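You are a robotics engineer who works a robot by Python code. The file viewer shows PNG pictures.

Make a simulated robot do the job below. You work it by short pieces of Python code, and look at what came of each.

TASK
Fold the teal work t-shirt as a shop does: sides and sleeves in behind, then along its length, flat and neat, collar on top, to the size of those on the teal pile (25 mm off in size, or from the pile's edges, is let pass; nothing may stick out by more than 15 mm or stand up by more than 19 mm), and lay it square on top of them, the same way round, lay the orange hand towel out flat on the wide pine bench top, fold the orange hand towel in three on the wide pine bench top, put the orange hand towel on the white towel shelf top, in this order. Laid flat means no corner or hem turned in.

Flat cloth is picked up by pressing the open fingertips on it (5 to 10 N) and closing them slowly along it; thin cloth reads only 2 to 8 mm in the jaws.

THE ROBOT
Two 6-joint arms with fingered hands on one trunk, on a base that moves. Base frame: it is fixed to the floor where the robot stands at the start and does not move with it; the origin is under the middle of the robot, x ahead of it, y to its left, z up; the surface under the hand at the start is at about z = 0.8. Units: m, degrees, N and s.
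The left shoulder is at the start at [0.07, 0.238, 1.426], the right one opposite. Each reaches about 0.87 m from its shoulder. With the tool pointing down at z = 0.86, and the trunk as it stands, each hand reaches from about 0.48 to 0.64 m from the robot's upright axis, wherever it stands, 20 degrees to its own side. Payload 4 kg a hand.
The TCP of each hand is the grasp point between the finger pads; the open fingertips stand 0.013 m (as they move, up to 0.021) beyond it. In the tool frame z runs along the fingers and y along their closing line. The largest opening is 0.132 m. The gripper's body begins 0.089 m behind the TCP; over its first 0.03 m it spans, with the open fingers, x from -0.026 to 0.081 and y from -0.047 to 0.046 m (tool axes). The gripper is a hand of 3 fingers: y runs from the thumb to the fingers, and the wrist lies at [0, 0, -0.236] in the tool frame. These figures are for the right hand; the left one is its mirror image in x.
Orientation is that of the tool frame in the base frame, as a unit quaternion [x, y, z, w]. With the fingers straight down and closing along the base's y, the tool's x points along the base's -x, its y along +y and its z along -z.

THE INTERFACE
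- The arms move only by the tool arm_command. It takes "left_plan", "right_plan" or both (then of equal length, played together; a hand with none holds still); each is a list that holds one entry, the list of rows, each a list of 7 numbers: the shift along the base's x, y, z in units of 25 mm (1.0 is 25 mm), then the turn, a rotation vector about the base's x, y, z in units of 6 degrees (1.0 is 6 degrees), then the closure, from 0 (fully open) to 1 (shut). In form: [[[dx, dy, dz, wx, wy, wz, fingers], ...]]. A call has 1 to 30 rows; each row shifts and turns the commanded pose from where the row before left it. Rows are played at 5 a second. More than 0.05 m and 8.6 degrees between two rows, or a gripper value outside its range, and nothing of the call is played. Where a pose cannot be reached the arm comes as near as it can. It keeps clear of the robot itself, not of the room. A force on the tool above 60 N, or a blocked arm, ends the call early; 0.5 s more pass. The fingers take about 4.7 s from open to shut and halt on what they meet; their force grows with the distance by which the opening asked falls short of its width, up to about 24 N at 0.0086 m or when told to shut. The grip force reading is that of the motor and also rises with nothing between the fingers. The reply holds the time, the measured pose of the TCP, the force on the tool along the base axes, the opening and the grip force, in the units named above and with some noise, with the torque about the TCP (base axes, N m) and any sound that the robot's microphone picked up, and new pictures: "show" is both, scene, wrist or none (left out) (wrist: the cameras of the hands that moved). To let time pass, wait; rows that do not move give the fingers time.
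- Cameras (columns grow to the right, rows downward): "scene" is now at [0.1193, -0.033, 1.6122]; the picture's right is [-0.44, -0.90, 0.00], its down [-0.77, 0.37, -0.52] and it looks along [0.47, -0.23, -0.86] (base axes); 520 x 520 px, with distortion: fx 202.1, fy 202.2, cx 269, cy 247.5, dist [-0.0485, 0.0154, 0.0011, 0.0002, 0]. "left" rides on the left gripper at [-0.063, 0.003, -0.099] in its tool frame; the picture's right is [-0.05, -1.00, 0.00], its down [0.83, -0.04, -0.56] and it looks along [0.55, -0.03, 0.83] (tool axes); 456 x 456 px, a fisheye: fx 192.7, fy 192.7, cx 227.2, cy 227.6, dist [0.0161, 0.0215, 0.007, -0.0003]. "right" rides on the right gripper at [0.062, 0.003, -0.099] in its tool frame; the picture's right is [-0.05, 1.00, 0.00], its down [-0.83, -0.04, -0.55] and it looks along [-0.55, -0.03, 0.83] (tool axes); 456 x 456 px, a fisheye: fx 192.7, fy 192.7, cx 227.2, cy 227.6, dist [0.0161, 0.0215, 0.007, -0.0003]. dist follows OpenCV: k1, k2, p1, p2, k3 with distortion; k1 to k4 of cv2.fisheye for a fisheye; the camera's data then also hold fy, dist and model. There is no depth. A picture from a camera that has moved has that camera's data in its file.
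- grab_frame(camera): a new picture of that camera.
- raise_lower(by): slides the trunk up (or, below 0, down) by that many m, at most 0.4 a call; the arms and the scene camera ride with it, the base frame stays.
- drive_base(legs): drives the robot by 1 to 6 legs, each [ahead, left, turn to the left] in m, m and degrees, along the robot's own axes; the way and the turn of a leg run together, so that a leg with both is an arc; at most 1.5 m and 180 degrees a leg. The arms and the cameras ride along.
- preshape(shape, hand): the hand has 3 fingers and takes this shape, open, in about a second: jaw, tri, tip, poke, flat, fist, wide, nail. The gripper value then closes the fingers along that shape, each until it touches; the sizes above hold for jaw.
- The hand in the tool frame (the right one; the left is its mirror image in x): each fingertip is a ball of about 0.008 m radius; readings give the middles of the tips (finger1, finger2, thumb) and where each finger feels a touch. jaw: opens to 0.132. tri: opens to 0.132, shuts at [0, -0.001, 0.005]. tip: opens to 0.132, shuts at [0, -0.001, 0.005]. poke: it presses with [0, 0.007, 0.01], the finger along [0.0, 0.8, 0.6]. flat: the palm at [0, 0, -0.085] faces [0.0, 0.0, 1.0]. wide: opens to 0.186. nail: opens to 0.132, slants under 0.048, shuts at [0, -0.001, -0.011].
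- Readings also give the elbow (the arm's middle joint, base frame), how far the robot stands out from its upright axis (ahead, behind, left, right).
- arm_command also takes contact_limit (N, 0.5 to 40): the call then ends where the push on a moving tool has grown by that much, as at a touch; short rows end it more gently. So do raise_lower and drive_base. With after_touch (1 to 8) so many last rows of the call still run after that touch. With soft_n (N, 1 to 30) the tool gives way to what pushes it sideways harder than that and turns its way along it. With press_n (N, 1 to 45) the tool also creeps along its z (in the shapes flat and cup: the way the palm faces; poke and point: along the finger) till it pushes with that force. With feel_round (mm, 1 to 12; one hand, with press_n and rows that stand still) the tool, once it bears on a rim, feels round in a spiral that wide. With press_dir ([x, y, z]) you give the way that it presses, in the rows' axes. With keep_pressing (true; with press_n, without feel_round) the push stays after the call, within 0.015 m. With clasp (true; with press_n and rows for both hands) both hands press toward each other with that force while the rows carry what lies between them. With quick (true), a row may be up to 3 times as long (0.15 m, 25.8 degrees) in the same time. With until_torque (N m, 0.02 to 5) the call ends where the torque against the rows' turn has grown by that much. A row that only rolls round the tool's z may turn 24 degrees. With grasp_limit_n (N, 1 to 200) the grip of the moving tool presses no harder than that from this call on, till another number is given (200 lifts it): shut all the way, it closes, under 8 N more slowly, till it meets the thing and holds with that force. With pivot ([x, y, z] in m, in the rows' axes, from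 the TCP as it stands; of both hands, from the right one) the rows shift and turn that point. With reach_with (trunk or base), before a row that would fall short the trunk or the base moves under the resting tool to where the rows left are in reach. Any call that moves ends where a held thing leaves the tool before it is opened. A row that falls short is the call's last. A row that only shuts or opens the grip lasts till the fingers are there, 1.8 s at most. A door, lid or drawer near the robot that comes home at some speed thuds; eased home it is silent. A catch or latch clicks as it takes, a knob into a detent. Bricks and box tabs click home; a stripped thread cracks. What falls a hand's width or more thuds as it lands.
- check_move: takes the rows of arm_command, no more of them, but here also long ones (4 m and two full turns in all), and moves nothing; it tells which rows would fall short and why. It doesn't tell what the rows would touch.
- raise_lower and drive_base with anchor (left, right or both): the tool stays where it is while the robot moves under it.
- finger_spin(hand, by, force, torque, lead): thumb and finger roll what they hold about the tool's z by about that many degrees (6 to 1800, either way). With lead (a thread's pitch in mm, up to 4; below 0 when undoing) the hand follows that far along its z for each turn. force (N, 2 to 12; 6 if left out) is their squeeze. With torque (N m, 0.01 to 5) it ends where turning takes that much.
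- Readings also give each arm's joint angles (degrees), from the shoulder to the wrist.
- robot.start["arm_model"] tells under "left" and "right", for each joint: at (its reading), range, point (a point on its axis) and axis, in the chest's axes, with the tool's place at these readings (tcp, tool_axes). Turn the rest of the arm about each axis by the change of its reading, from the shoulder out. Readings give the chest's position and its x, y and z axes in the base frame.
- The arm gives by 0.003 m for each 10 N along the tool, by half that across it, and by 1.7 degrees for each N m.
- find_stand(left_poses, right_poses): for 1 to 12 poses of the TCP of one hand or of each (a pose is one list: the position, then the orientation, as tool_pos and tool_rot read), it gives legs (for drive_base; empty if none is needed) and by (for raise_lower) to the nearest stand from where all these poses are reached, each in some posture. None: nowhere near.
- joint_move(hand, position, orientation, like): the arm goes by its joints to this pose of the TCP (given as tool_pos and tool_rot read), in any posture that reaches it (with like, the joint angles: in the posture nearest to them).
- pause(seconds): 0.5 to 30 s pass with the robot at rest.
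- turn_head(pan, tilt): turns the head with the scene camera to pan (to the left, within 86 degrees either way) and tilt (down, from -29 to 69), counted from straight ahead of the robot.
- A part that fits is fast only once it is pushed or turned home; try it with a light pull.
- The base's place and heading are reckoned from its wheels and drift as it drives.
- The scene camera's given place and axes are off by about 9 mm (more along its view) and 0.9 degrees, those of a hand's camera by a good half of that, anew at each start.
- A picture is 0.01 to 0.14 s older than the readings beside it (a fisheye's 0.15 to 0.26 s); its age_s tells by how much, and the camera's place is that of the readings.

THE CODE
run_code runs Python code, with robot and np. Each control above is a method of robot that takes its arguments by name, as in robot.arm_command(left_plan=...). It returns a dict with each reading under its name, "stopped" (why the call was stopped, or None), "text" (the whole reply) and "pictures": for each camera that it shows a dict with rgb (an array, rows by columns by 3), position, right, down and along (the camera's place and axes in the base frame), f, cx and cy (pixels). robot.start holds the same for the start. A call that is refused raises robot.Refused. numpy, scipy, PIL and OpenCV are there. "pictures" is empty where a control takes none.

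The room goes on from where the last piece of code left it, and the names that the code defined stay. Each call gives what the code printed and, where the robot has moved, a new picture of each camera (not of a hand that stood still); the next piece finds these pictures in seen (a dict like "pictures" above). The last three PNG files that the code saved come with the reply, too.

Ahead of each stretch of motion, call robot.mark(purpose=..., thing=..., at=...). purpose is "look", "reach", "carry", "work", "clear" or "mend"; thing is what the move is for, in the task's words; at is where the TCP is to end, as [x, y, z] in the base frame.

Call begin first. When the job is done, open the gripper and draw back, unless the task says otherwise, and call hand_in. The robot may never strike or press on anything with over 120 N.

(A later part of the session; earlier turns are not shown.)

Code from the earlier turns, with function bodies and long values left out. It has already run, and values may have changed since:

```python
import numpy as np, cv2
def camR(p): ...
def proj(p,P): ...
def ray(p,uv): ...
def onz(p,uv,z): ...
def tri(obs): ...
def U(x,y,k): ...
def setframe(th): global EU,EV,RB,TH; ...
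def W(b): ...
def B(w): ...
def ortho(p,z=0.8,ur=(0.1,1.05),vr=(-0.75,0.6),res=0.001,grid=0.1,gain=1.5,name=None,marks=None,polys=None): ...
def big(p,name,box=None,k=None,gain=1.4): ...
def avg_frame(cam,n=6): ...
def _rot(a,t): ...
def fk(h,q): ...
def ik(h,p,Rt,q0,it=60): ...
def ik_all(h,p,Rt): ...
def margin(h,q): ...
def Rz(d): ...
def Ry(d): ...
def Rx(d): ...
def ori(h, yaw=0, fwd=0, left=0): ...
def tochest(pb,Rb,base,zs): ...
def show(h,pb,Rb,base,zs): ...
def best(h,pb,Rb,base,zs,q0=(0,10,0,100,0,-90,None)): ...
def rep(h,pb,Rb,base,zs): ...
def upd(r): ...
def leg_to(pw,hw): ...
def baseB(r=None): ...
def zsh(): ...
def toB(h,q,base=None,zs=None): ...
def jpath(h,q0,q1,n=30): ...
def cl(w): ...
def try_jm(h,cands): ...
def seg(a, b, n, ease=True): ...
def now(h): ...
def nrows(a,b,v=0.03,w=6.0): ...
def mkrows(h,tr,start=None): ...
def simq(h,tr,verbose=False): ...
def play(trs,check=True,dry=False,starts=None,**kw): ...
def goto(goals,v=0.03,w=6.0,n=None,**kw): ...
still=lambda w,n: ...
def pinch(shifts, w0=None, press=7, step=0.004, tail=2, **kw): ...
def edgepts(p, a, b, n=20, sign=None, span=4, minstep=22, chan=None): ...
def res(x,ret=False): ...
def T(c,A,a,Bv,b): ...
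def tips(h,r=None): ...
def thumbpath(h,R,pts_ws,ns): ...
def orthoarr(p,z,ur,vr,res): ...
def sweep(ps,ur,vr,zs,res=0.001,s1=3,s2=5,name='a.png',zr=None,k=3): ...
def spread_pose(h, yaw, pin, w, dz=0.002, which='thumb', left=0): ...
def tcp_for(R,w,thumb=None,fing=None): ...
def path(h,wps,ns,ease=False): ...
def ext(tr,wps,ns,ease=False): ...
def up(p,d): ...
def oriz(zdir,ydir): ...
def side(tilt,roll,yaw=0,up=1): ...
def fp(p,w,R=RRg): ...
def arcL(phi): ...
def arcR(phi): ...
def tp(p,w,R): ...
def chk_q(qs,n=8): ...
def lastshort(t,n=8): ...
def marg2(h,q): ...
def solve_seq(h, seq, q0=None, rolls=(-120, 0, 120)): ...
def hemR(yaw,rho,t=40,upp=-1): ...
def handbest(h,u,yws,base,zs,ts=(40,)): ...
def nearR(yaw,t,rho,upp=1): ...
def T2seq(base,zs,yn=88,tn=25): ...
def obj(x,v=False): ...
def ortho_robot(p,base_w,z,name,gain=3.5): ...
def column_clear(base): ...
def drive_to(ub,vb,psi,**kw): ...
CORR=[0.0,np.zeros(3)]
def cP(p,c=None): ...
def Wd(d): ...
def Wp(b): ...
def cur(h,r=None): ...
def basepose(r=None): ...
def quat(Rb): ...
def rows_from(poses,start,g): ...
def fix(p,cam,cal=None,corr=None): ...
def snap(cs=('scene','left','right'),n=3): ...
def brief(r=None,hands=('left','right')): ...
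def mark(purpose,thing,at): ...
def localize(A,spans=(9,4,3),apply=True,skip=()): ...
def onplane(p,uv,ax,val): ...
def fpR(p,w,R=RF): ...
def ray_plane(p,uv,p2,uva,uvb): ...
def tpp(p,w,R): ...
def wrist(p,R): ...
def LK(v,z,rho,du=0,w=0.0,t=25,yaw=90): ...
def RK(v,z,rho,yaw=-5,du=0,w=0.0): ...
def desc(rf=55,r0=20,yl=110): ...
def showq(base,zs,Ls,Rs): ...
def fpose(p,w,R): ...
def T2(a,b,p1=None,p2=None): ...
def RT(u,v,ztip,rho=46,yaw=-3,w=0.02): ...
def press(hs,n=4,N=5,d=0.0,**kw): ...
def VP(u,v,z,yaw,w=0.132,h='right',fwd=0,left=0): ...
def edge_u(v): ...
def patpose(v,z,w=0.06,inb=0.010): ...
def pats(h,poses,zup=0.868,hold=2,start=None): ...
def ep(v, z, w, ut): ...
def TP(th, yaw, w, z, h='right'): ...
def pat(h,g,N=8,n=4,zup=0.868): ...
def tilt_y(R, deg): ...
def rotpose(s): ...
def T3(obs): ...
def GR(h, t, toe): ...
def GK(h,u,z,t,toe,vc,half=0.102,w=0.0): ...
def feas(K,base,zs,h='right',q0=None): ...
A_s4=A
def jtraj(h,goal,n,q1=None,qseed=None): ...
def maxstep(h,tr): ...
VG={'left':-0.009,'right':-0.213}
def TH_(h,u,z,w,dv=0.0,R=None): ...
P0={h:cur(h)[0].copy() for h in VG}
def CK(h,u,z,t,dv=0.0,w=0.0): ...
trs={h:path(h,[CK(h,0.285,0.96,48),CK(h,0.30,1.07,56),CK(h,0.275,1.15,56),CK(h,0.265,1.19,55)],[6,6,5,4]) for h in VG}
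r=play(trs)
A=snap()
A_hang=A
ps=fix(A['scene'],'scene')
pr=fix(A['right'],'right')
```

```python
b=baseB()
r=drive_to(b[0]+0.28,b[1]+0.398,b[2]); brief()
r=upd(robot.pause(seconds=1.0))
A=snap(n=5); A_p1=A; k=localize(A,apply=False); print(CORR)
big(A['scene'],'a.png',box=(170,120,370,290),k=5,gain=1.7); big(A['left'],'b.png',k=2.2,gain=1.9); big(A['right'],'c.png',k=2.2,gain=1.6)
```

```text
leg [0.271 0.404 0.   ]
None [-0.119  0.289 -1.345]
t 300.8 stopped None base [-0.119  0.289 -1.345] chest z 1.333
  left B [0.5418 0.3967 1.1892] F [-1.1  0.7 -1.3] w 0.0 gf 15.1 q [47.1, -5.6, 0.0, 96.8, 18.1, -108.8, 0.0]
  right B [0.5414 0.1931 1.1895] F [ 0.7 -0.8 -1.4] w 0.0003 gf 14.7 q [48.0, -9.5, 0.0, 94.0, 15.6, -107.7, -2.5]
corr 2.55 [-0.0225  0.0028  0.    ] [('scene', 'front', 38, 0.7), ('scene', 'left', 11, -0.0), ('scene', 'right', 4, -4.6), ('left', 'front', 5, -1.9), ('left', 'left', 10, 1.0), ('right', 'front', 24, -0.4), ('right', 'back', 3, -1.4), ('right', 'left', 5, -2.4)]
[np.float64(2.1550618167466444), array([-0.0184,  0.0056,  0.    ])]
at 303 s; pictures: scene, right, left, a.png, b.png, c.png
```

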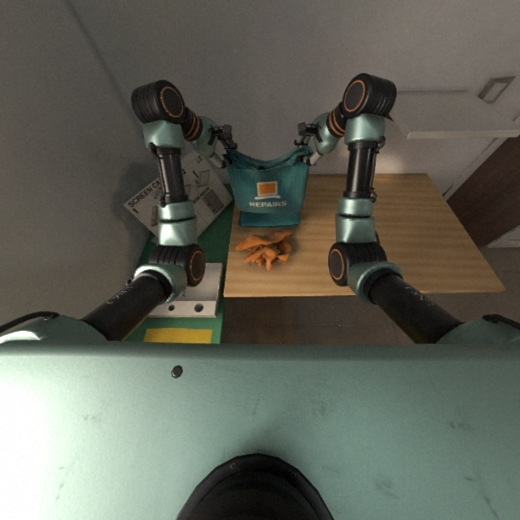

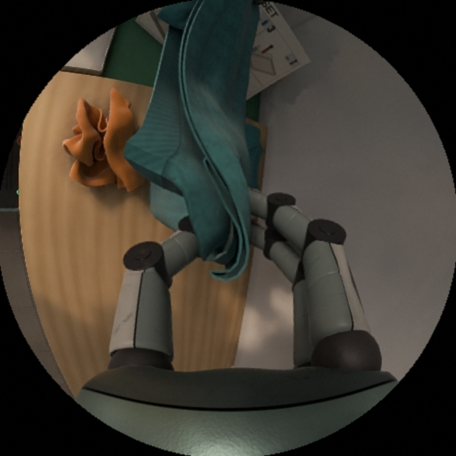

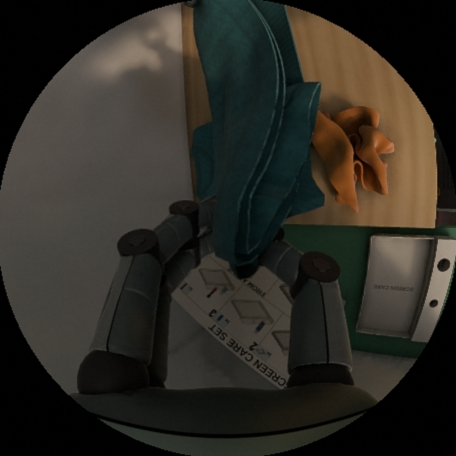

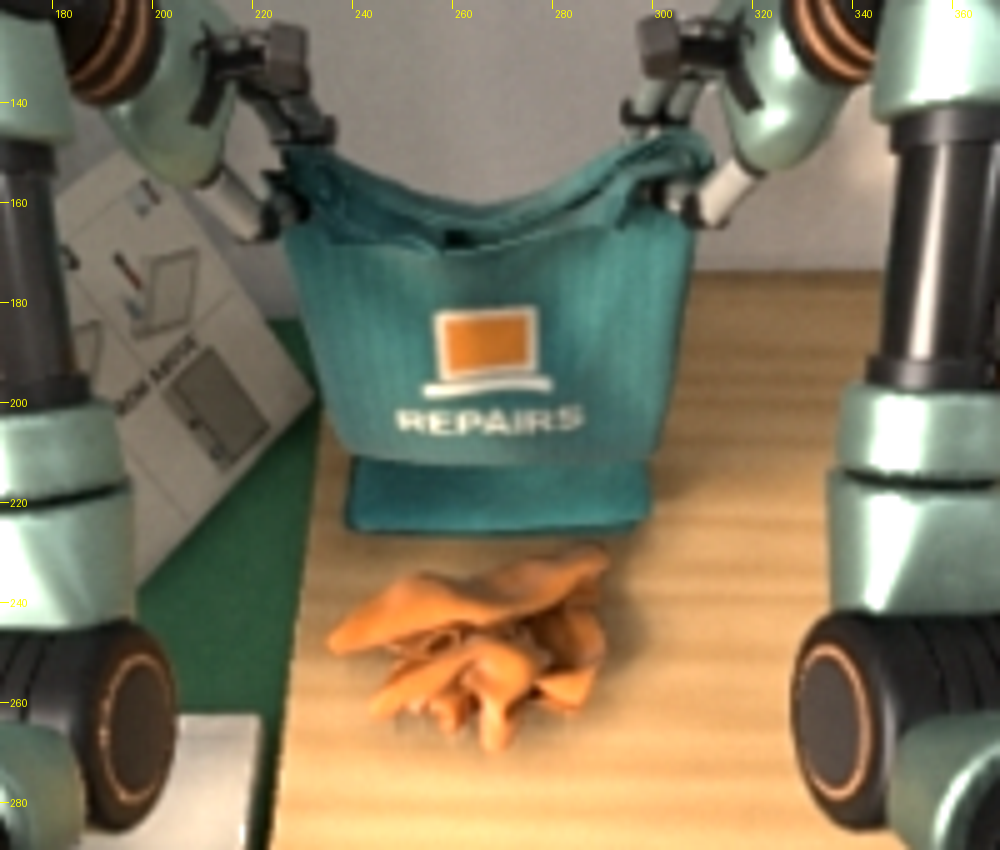

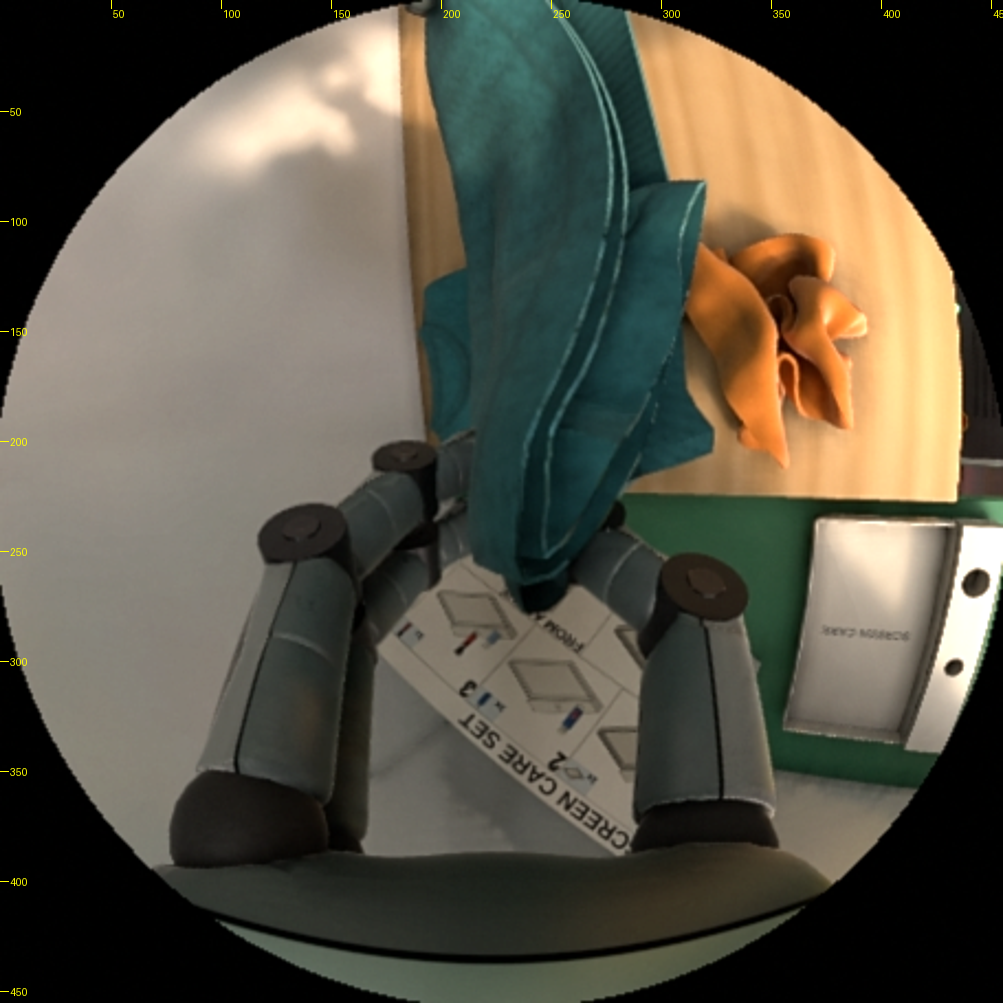

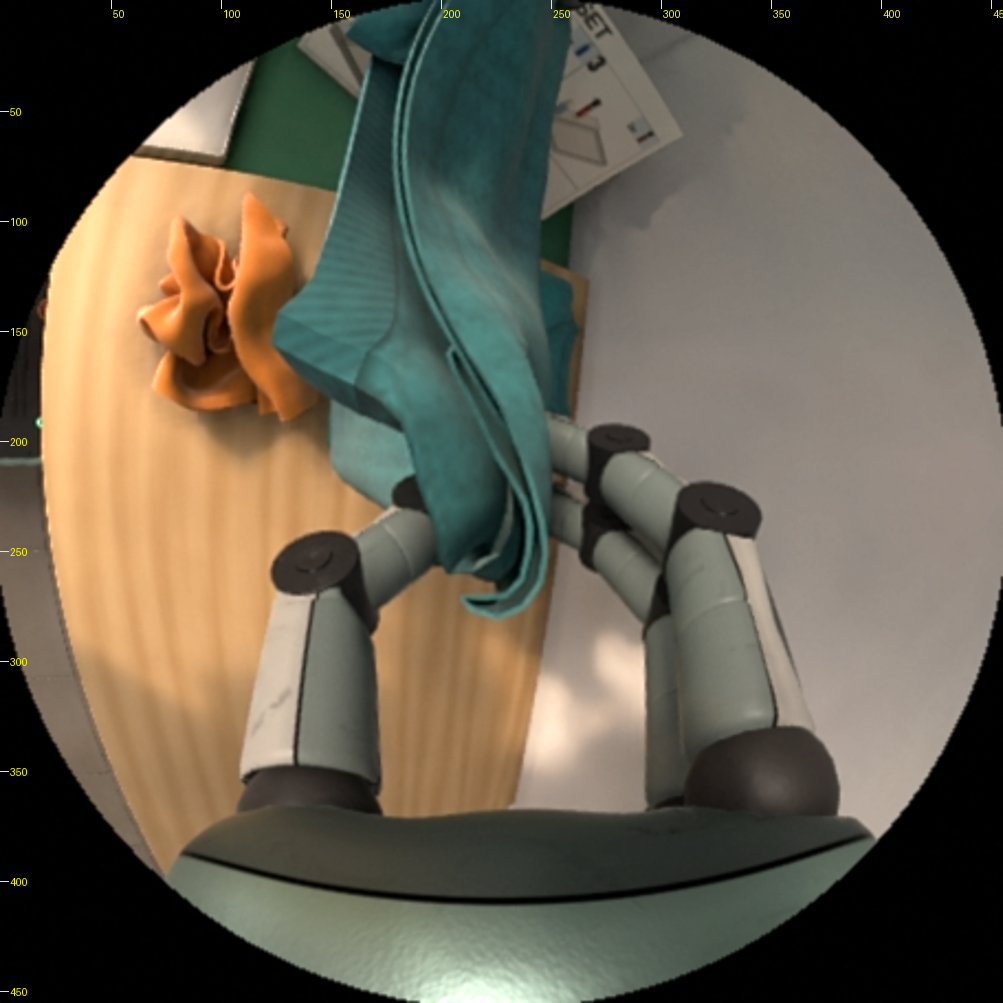

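```python
CORR[:]=k
for p in A.values(): p['corr']=list(CORR)
ps=fix(A['scene'],'scene'); pr=fix(A['right'],'right'); pl=fix(A['left'],'left'); brief()
big(A['scene'],'a.png',box=(225,195,315,240),k=12,gain=2.0)
for z in (0.80,0.815,0.83): print(z,B(onz(ps,[[239,224.5],[269,226.3],[299.5,223.5]],z)).round(4).tolist())
for z in (0.90,0.915,0.93): print('fold',z,B(onz(ps,[[238.5,209],[270,212.3],[301,209]],z)).round(4).tolist())
print('pile far: left cam',B(onz(pl,[[192.5,130],[190.5,158],[195,196]],0.828)).round(4).tolist(),'right cam',B(onz(pr,[[259.5,128],[262,149],[258.5,183]],0.828)).round(4).tolist())
ortho(fix(A_hang['right'],'right'),0.828,(0.5,0.97),(0.08,0.5),0.0005,0.05,1.8,'b.png')
ortho(fix(A_s4['scene'],'scene'),0.828,(0.5,0.97),(0.08,0.5),0.0005,0.05,1.8,'c.png');
```

```text
t 302.4 stopped None base [-0.124  0.284 -0.946] chest z 1.333
  left B [0.5354 0.3928 1.19  ] F [-1.2  0.3 -1.1] w 0.0 gf 15.0 q [47.1, -5.5, 0.0, 96.5, 18.2, -108.6, 0.0]
  right B [0.5364 0.1895 1.1896] F [ 0.6 -1.4 -1.4] w 0.0003 gf 15.1 q [48.0, -9.6, 0.0, 93.7, 15.5, -107.4, -2.5]
0.8 [[0.5944, 0.4294, 0.8], [0.5802, 0.2899, 0.8], [0.5936, 0.1483, 0.8]]
0.815 [[0.5822, 0.4264, 0.815], [0.5683, 0.2898, 0.815], [0.5814, 0.151, 0.815]]
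0.83 [[0.5699, 0.4234, 0.83], [0.5564, 0.2896, 0.83], [0.5692, 0.1538, 0.83]]
fold 0.9 [[0.5975, 0.4176, 0.9], [0.575, 0.284, 0.9], [0.5905, 0.153, 0.9]]
fold 0.915 [[0.5833, 0.4144, 0.915], [0.5613, 0.284, 0.915], [0.5765, 0.1561, 0.915]]
fold 0.93 [[0.5691, 0.4112, 0.93], [0.5476, 0.284, 0.93], [0.5624, 0.1592, 0.93]]
pile far: left cam [[0.8981, 0.1546, 0.828], [0.9179, 0.2467, 0.828], [0.9145, 0.3742, 0.828]] right cam [[0.8886, 0.4322, 0.828], [0.9085, 0.3641, 0.828], [0.9084, 0.2494, 0.828]]
at 303 s; pictures: a.png, b.png, c.png
```

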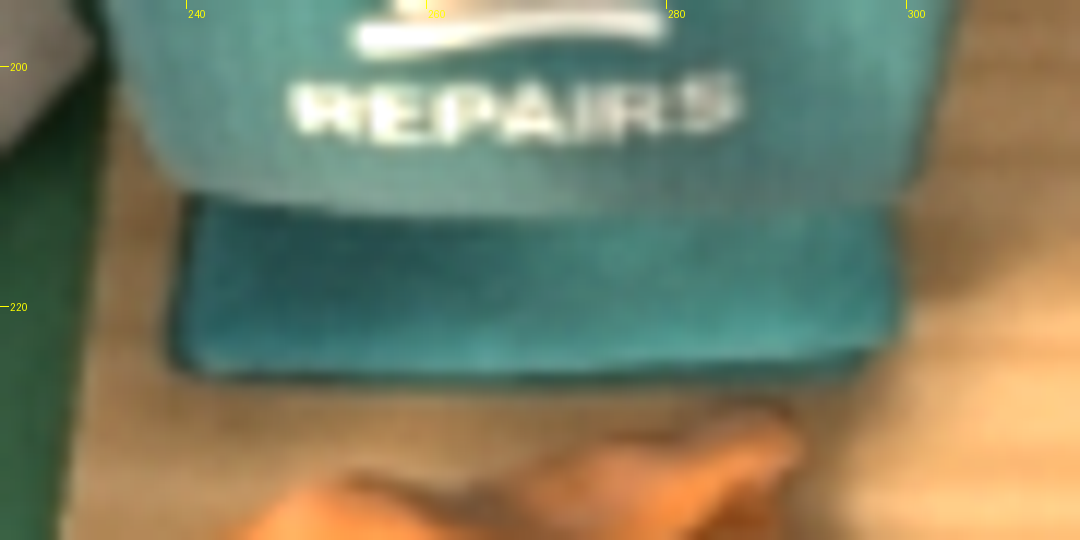

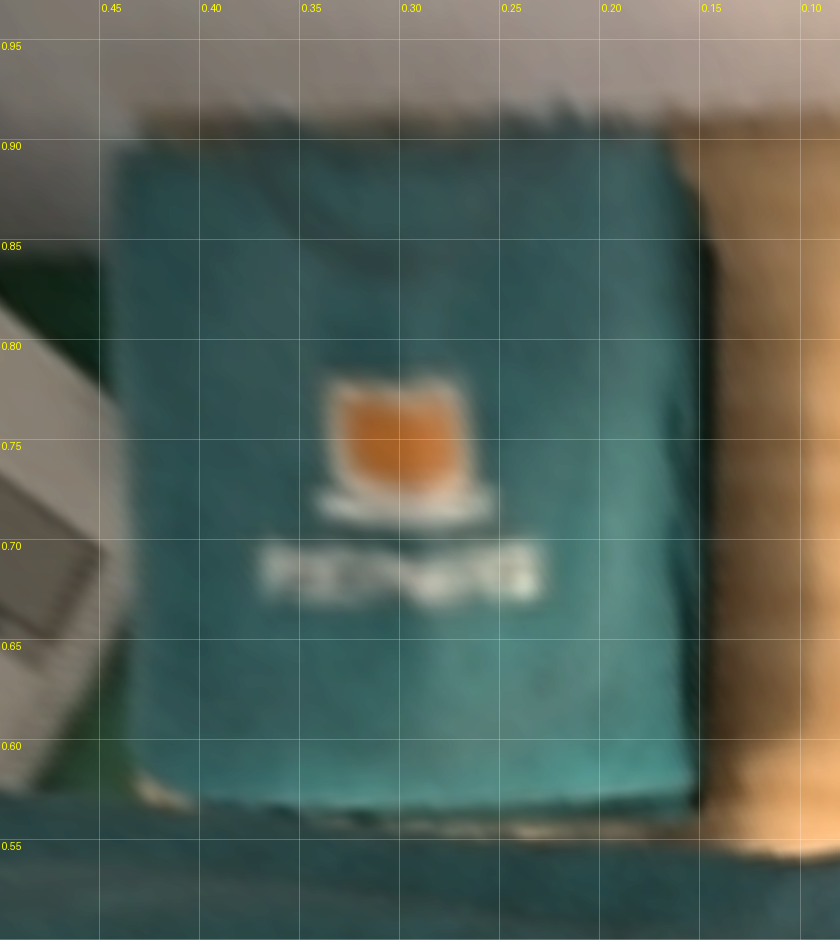

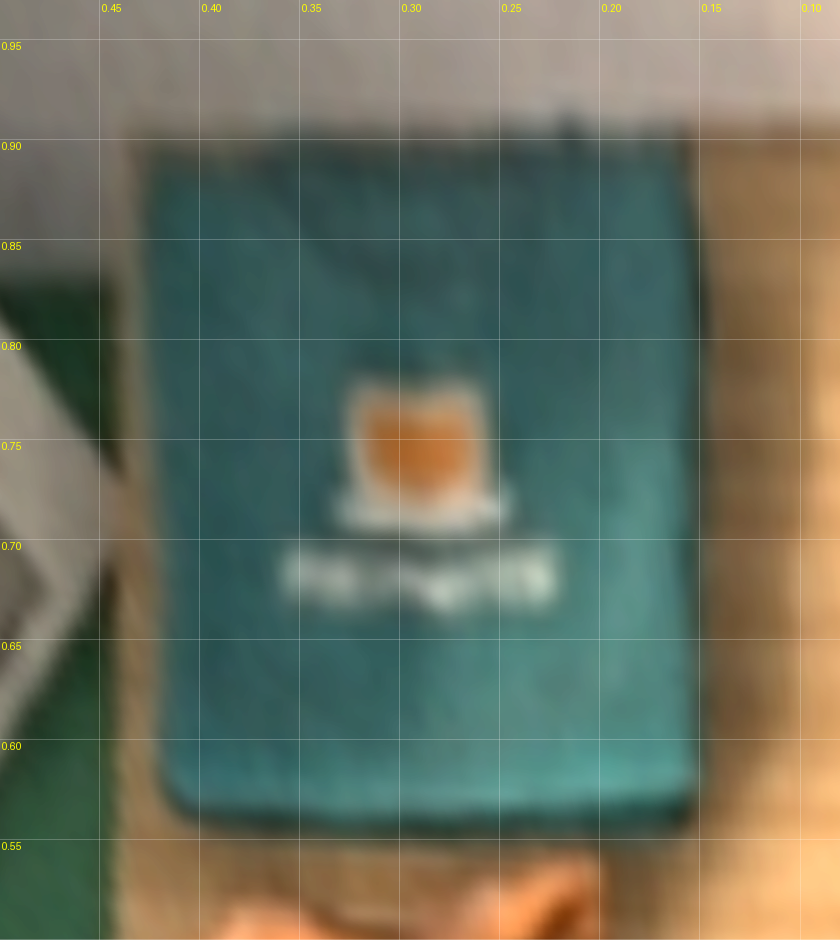

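```python
def bywidth(p,a,b,wd):
    ra,rb=ray(p,a)[0],ray(p,b)[0]; ax=camR(p)[2]; ra,rb=ra/(ra@ax),rb/(rb@ax); d=wd/np.linalg.norm(ra-rb); return B(p['position']+d*(ra+rb)/2)
big(A['scene'],'a.png',box=(235,170,305,220),k=15,gain=1.6)
for n,a,b,ws in (('logo top',[256.5,182],[277,181],(0.068,0.072)),('logo base',[254,197.5],[279.7,196.3],(0.088,0.094)),('text',[248.5,203.7],[286.2,203],(0.136,0.142)),('fold',[238.7,208.5],[301,208.5],(0.248,0.256))):
    print(n,[bywidth(ps,a,b,w).round(3).tolist() for w in ws])
big(A['right'],'b.png',box=(110,150,230,260),k=8,gain=1.7)
print([ (z,B(onz(pr,[[150,190],[151,208],[160,222],[176,229]],z)).round(3).tolist()) for z in (0.91,0.94,0.97)])
```

```text
logo top [[0.54, 0.293, 1.088], [0.572, 0.293, 1.062]]
logo base [[0.514, 0.294, 1.044], [0.55, 0.294, 1.011]]
text [[0.523, 0.293, 1.005], [0.546, 0.293, 0.981]]
fold [[0.56, 0.284, 0.939], [0.578, 0.284, 0.92]]
[(0.91, [[0.549, 0.198, 0.91], [0.553, 0.164, 0.91], [0.573, 0.136, 0.91], [0.609, 0.121, 0.91]]), (0.94, [[0.542, 0.199, 0.94], [0.546, 0.167, 0.94], [0.565, 0.141, 0.94], [0.597, 0.127, 0.94]]), (0.97, [[0.536, 0.199, 0.97], [0.539, 0.17, 0.97], [0.556, 0.147, 0.97], [0.586, 0.134, 0.97]])]
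at 303 s; pictures: a.png, b.png
```

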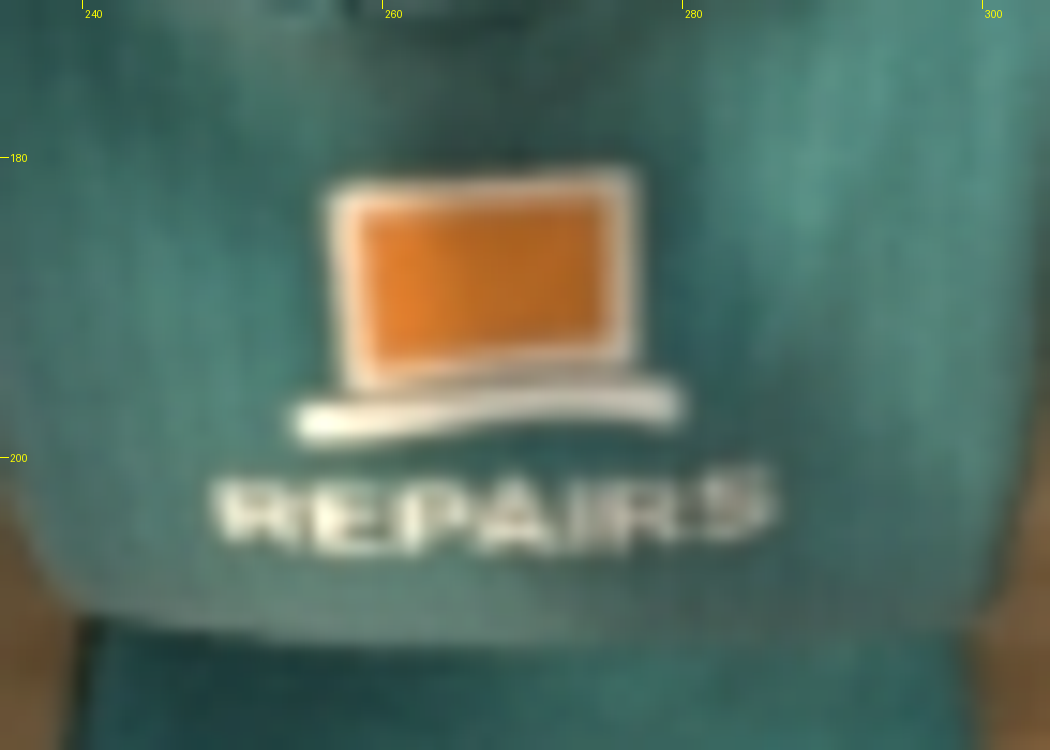

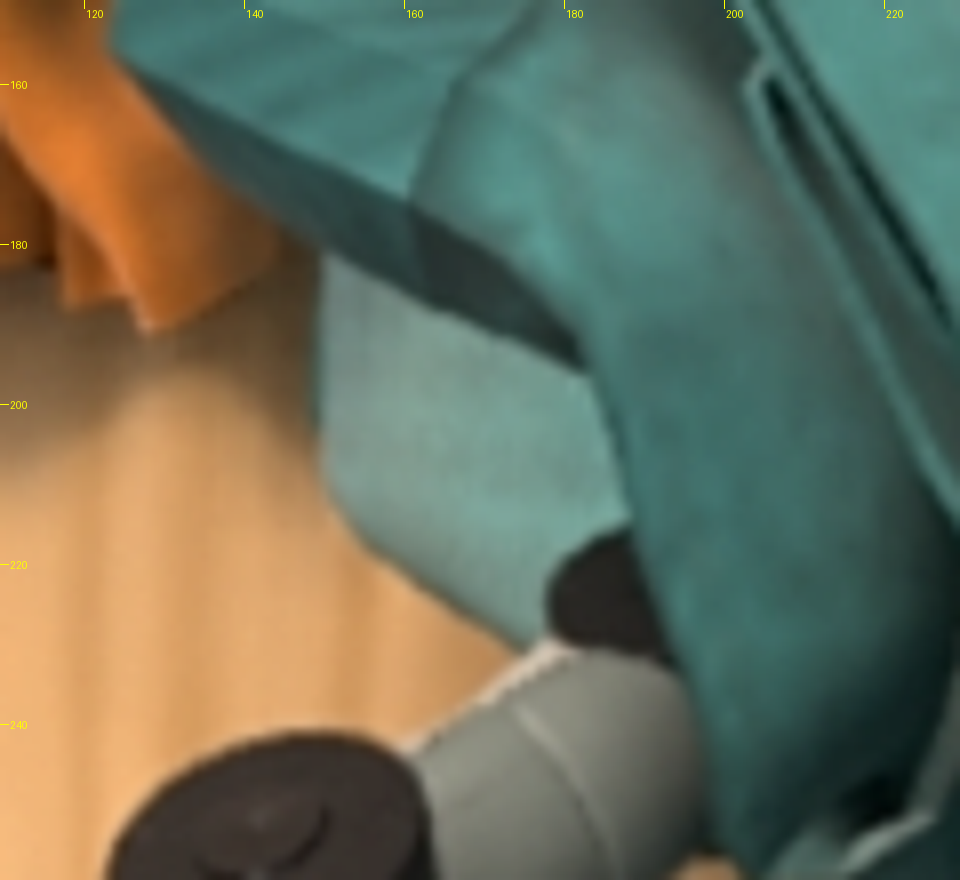

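```python
VM=0.2955; HALF=0.1025
def PK(h,u,z,t,w=0.0,vm=None,half=None,toe=25): return (np.array([u,(vm or VM)+(1 if h=='left' else -1)*(half or HALF),z]),GR(h,t,toe),w)
trs={h:seg(now(h),PK(h,0.527,1.103,57),9) for h in VG}
r=play(trs); brief()
A=snap(n=5); A_p2=A
big(A['scene'],'a.png',box=(205,150,335,265),k=8,gain=1.7); big(A['right'],'c.png',k=2.2,gain=1.6)
```

```text
left rows 9 ik err 0.0001 margin 7 end q [  37.   -4.    0.   96.   19. -101.   -4.]
right rows 9 ik err 0.0001 margin 9 end q [  38.  -11.    0.   93.   14. -100.   -6.]
t 304.9 stopped None base [-0.124  0.284 -0.946] chest z 1.333
  left B [0.5269 0.3987 1.103 ] F [-0.9  0.4 -0.9] w 0.0 gf 14.9 q [36.7, -4.1, 0.0, 96.8, 19.6, -101.1, -3.9]
  right B [0.5268 0.1935 1.1029] F [ 0.7 -1.1 -1.2] w 0.0003 gf 14.3 q [37.5, -10.3, 0.0, 94.5, 14.1, -100.2, -6.2]
at 305 s; pictures: scene, right, left, a.png, c.png
```

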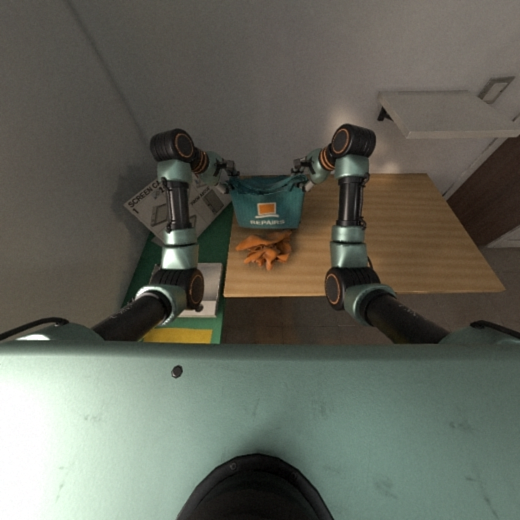

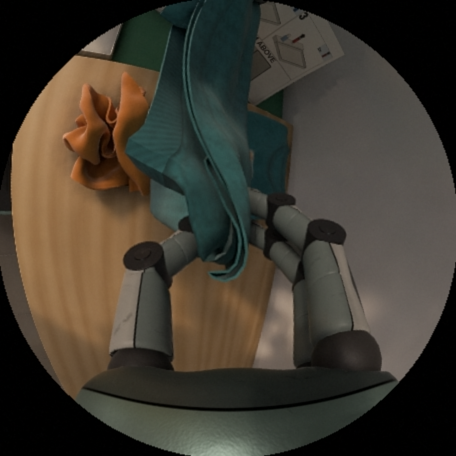

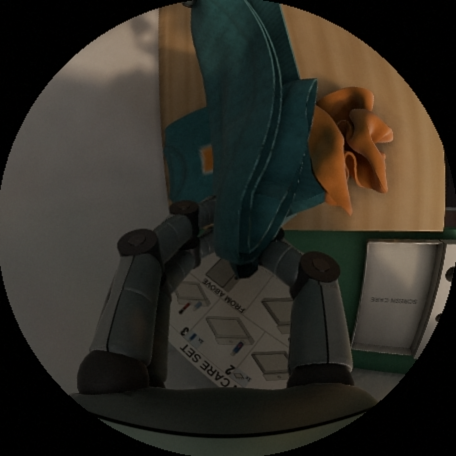

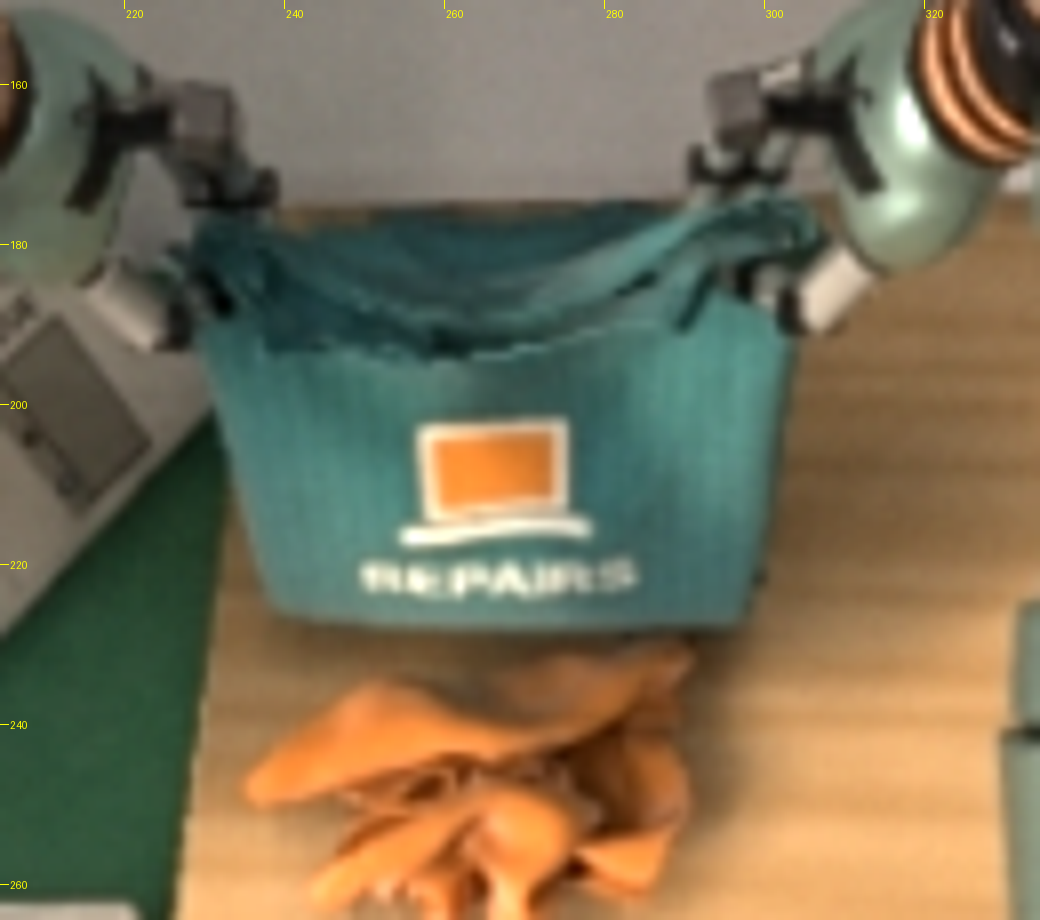

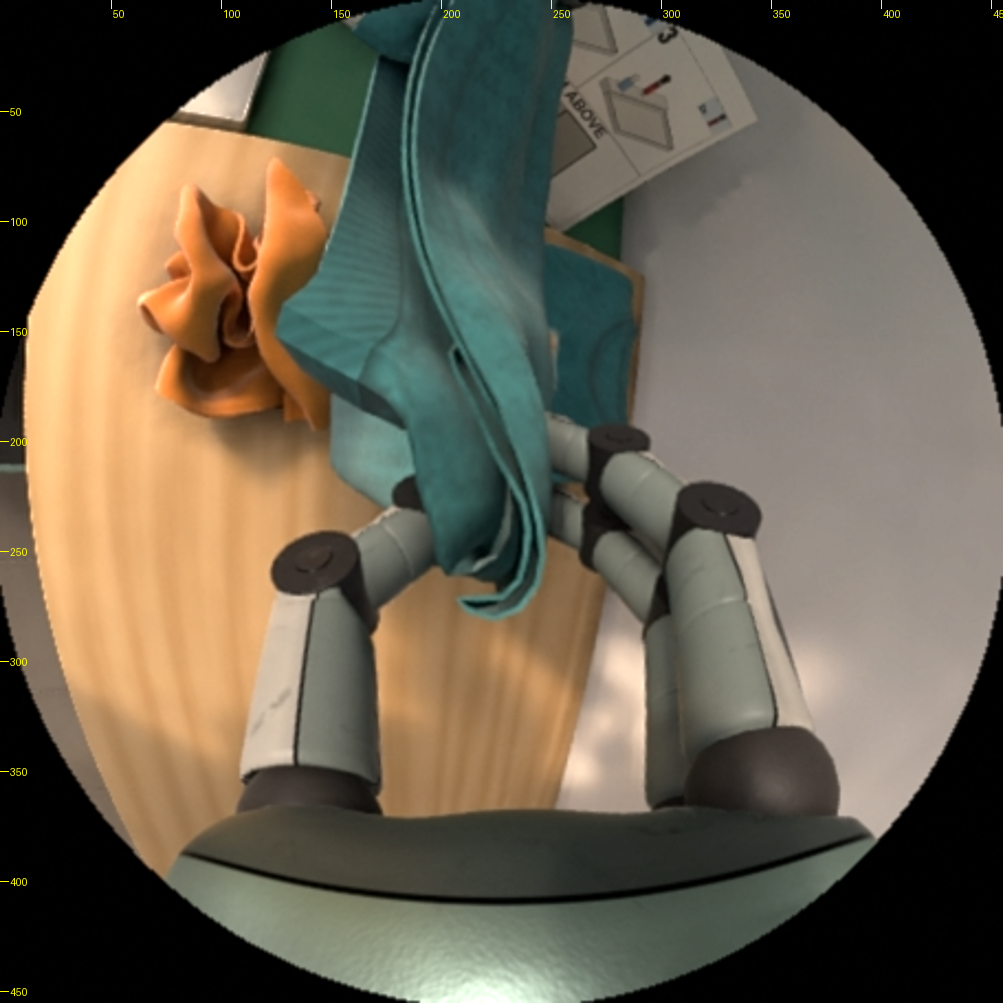

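```python
trs={h:seg(now(h),PK(h,0.557,1.099,58),4) for h in VG}
r=play(trs,check=False)
A=snap(n=5); A_p3=A
big(A['scene'],'a.png',box=(205,150,335,265),k=8,gain=1.7); big(A['right'],'c.png',k=2.2,gain=1.6)
def col(p,x0,x1,y0,y1): return np.round(p['rgb'][y0:y1,x0:x1].astype(float).mean(1)[:,1]).astype(int)
for a in (A_p1,A_p2,A_p3): print(col(a['scene'],248,256,219,232),col(a['scene'],284,292,219,232))
```

```text
[42 44 48 51 56 60 59 40 49 57 57 59 62] [65 68 72 76 78 75 49 44 44 40 43 49 54]
[ 81  96 116 116 104  83  81  80  74  56  45  45  48] [60 60 61 62 60 60 59 59 56 40 28 33 39]
[116 116 109  89  80  80  80  80  76  59  46  45  48] [59 62 62 60 60 59 58 58 57 44 33 37 43]
at 307 s; pictures: scene, right, left, a.png, c.png
```

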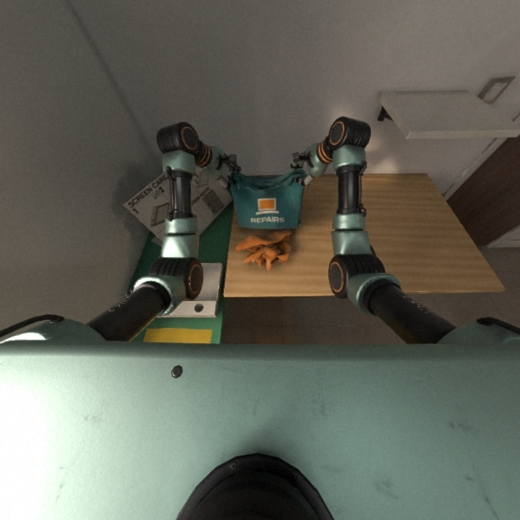

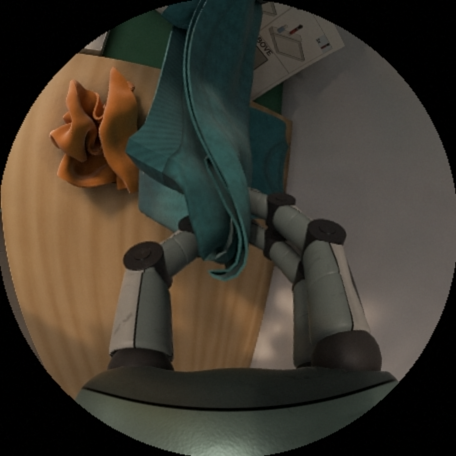

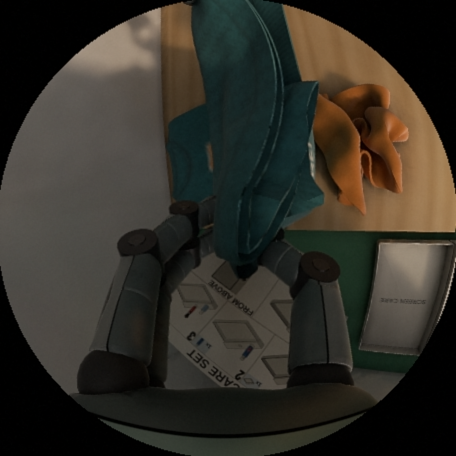

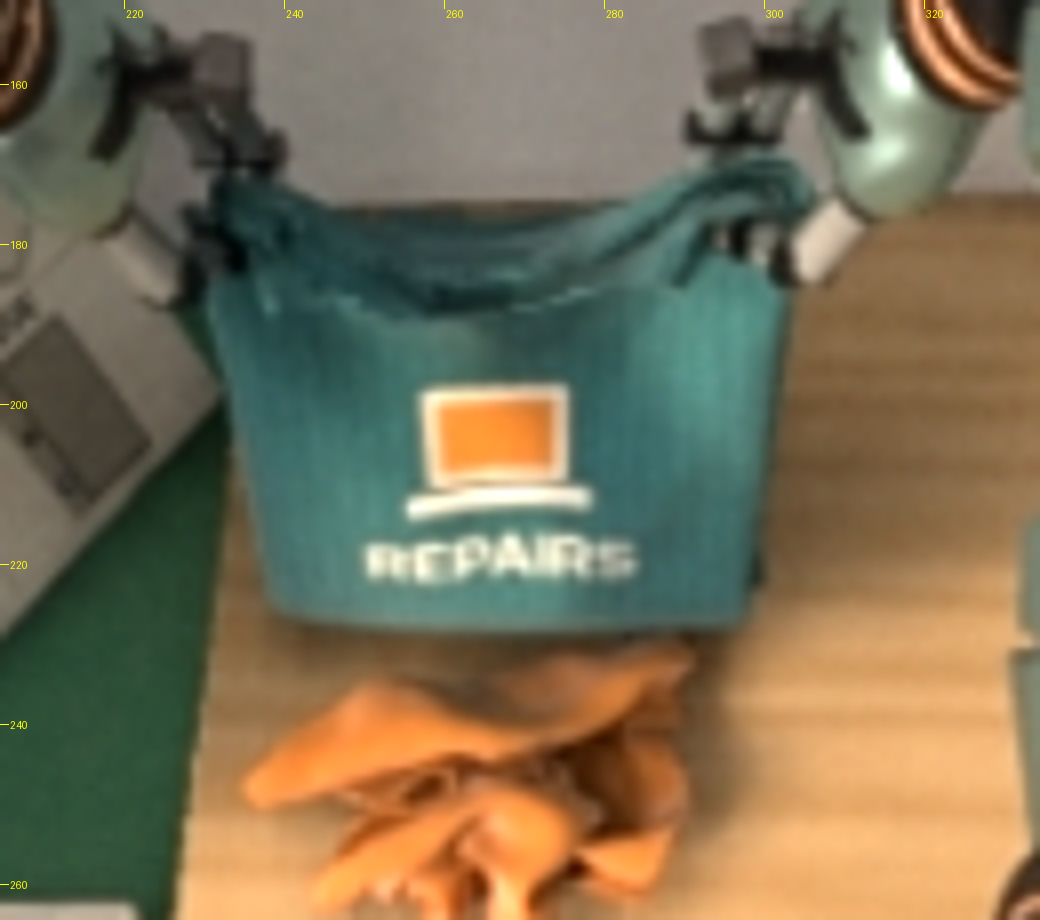

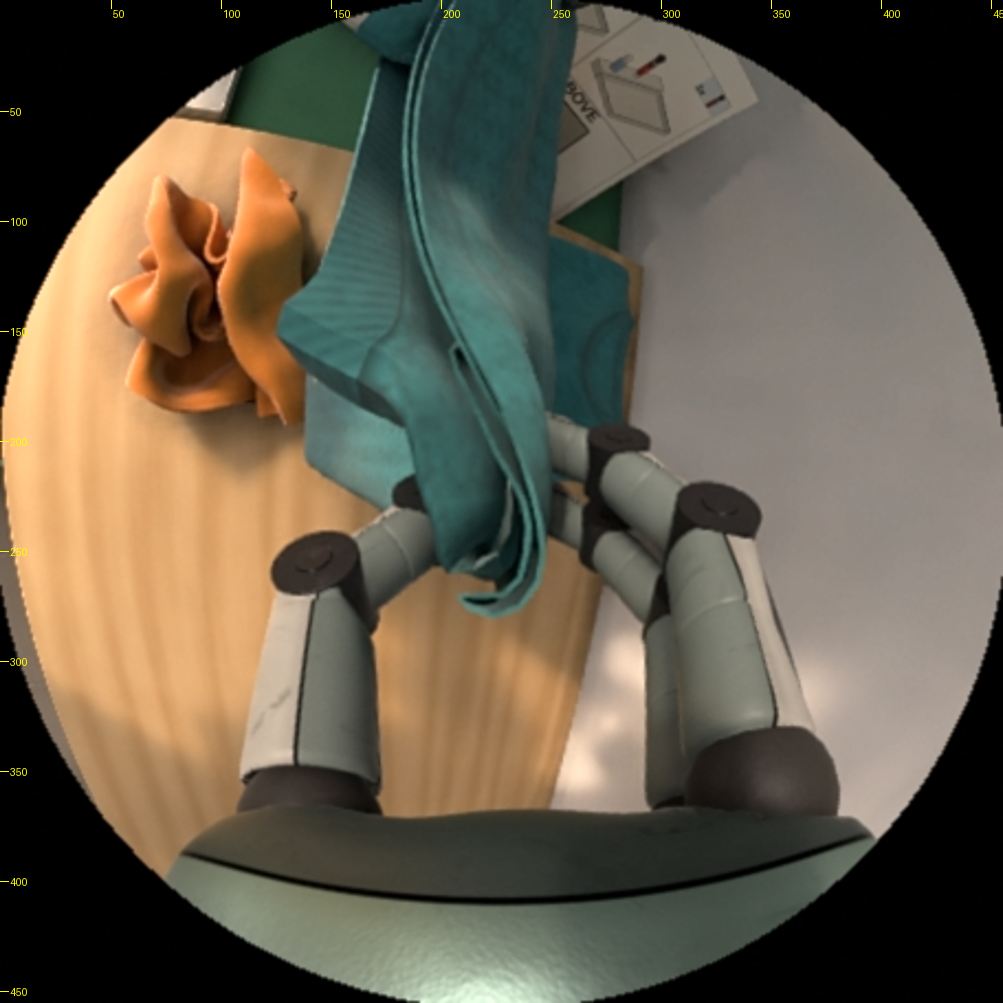

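```python
def mg(u,z,t,base,zs=None,toe=25):
    return [round(feas([PK(h,u,z,t,toe=toe)],base,zs or zsh(),h,q0=[35,-5,0,80,20,-90,-10])[0]) for h in VG]
b=baseB()
for t in (55,60,65): print('A1',t,mg(0.66,1.075,t,b),mg(0.67,1.068,t,b),[mg(0.665,1.07,t,(ub,VM,0)) for ub in (0.03,0.05,0.07)])
for t in (65,70,75,80): print('A2',t,[mg(0.775,0.965,t,(ub,VM,0)) for ub in (0.03,0.05,0.07)],[mg(0.775,0.965,t,(ub,VM,0)) for ub in (0.20,0.22,0.24)])
for t in (85,90,95): print('A3',t,[mg(0.857,0.855,t,(ub,VM,0)) for ub in (0.20,0.22,0.24,0.26)])
```

```text
A1 55 [38, 32] [32, 25] [[12, 13], [8, 8], [3, 3]]
A1 60 [29, 22] [21, 11] [[15, 15], [12, 12], [7, 8]]
A1 65 [16, -3] [-11, -21] [[11, 11], [9, 9], [6, 6]]
A2 65 [[27, 27], [34, 34], [29, 29]] [[4, 4], [-1, 0], [-4, -3]]
A2 70 [[14, 13], [30, 30], [32, 32]] [[8, 8], [3, 4], [-1, -1]]
A2 75 [[-18, -19], [17, 17], [31, 31]] [[12, 12], [7, 8], [3, 3]]
A2 80 [[-38, -38], [-15, -16], [19, 19]] [[9, 9], [7, 7], [5, 5]]
A3 85 [[10, 9], [27, 27], [28, 28], [24, 24]]
A3 90 [[-23, -23], [11, 11], [28, 27], [24, 24]]
A3 95 [[-42, -42], [-22, -22], [12, 11], [24, 24]]
at 307 s; pictures: none, as the robot has not moved
```

```python
trs={h:path(h,[PK(h,0.612,1.092,59),PK(h,0.668,1.066,58)],[4,5]) for h in VG}
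r=play(trs); brief()
A=snap(n=3); A_p4=A
big(A['scene'],'a.png',box=(205,140,335,255),k=8,gain=1.7); print(col(A['scene'],248,256,219,232),col(A['scene'],284,292,219,232))
```

```text
left rows 9 ik err 0.0001 margin 20 end q [ 62.  -2.   0.  41.  22. -74. -14.]
right rows 9 ik err 0.0002 margin 14 end q [ 66.  -6.   0.  34.  20. -70. -14.]
t 309.8 stopped None base [-0.124  0.284 -0.946] chest z 1.333
  left B [0.6675 0.3985 1.066 ] F [-1.4  0.3 -0.8] w 0.0 gf 15.6 q [61.4, -2.1, 0.0, 43.3, 22.0, -75.1, -13.3]
  right B [0.6688 0.1937 1.0663] F [ 0.2 -1.1 -1.2] w 0.0003 gf 15.2 q [65.0, -5.9, 0.0, 36.0, 20.3, -71.1, -13.0]
[59 62 65 69 72 72 51 39 49 54 55 57 60] [88 89 90 88 86 79 43 38 44 40 42 49 55]
at 310 s; pictures: scene, right, left, a.png
```

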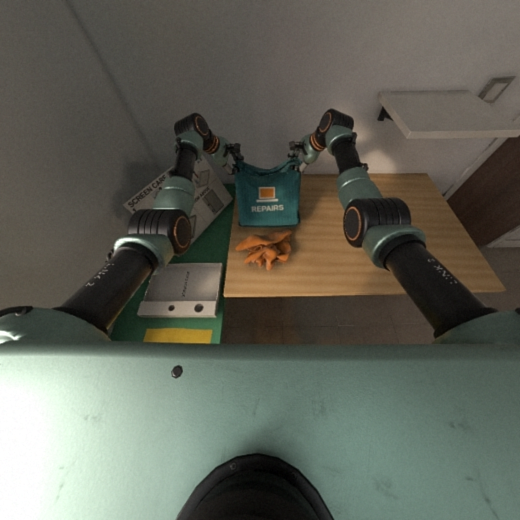

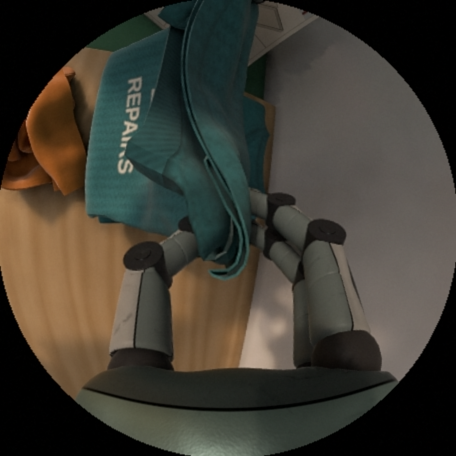

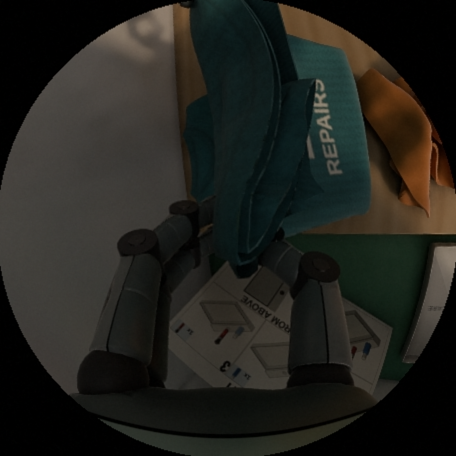

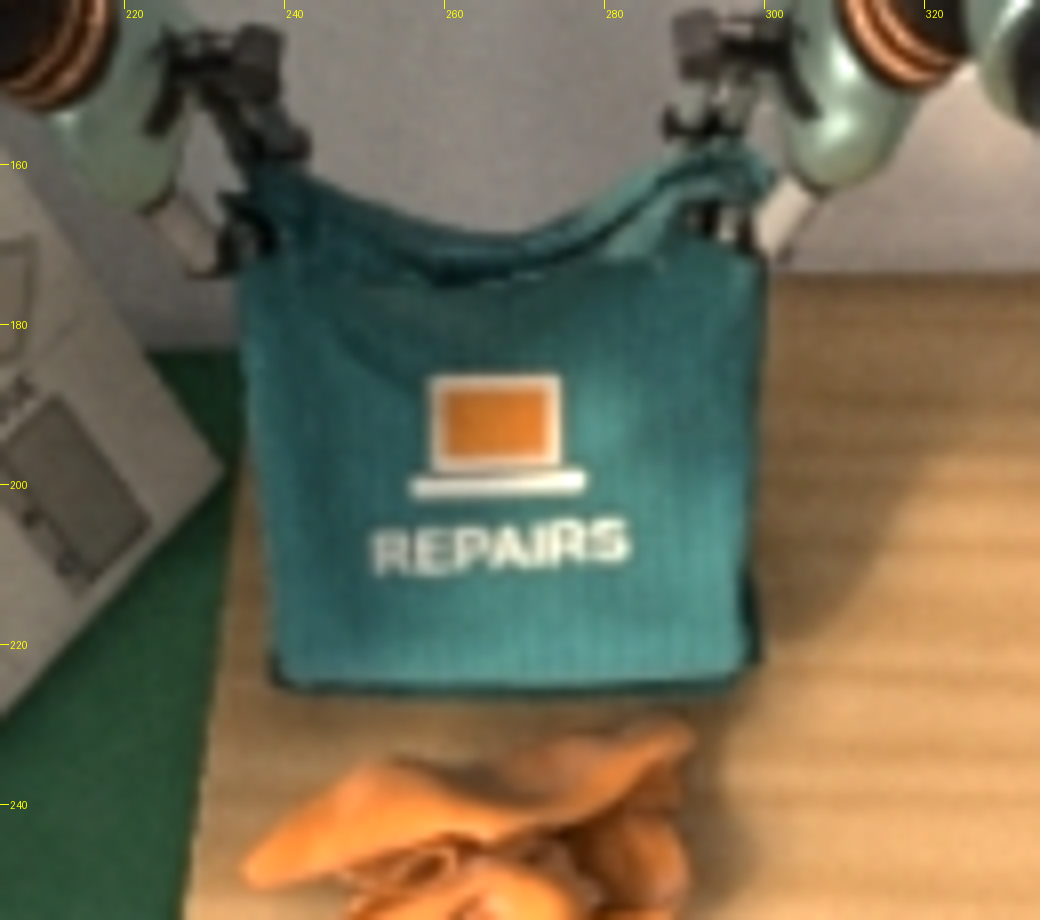

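```python
r=drive_to(0.055,VM,0.0,anchor='both'); brief()
A=snap(n=3); k=localize(A,apply=False); print(CORR)
```

```text
leg [0.179 0.013 0.946]
None [ 0.057  0.3   -0.746]
t 314.9 stopped None base [ 0.057  0.3   -0.746] chest z 1.333
  left B [0.6727 0.3939 1.0663] F [-0.9  0.4 -1.2] w 0.0 gf 14.8 q [28.4, -8.9, 0.0, 103.2, 15.0, -101.3, -6.6]
  right B [0.6715 0.1888 1.0661] F [ 0.7 -1.  -1.4] w 0.0003 gf 14.9 q [28.4, -8.0, 0.0, 103.3, 15.8, -101.2, -5.9]
corr 3.04 [-0.0363  0.0053  0.    ] [('scene', 'front', 24, 0.0), ('scene', 'left', 10, 0.3), ('scene', 'right', 3, -4.4)]
[np.float64(2.5537317076014556), array([-0.0225,  0.0028,  0.    ])]
at 315 s; pictures: scene, right, left
```

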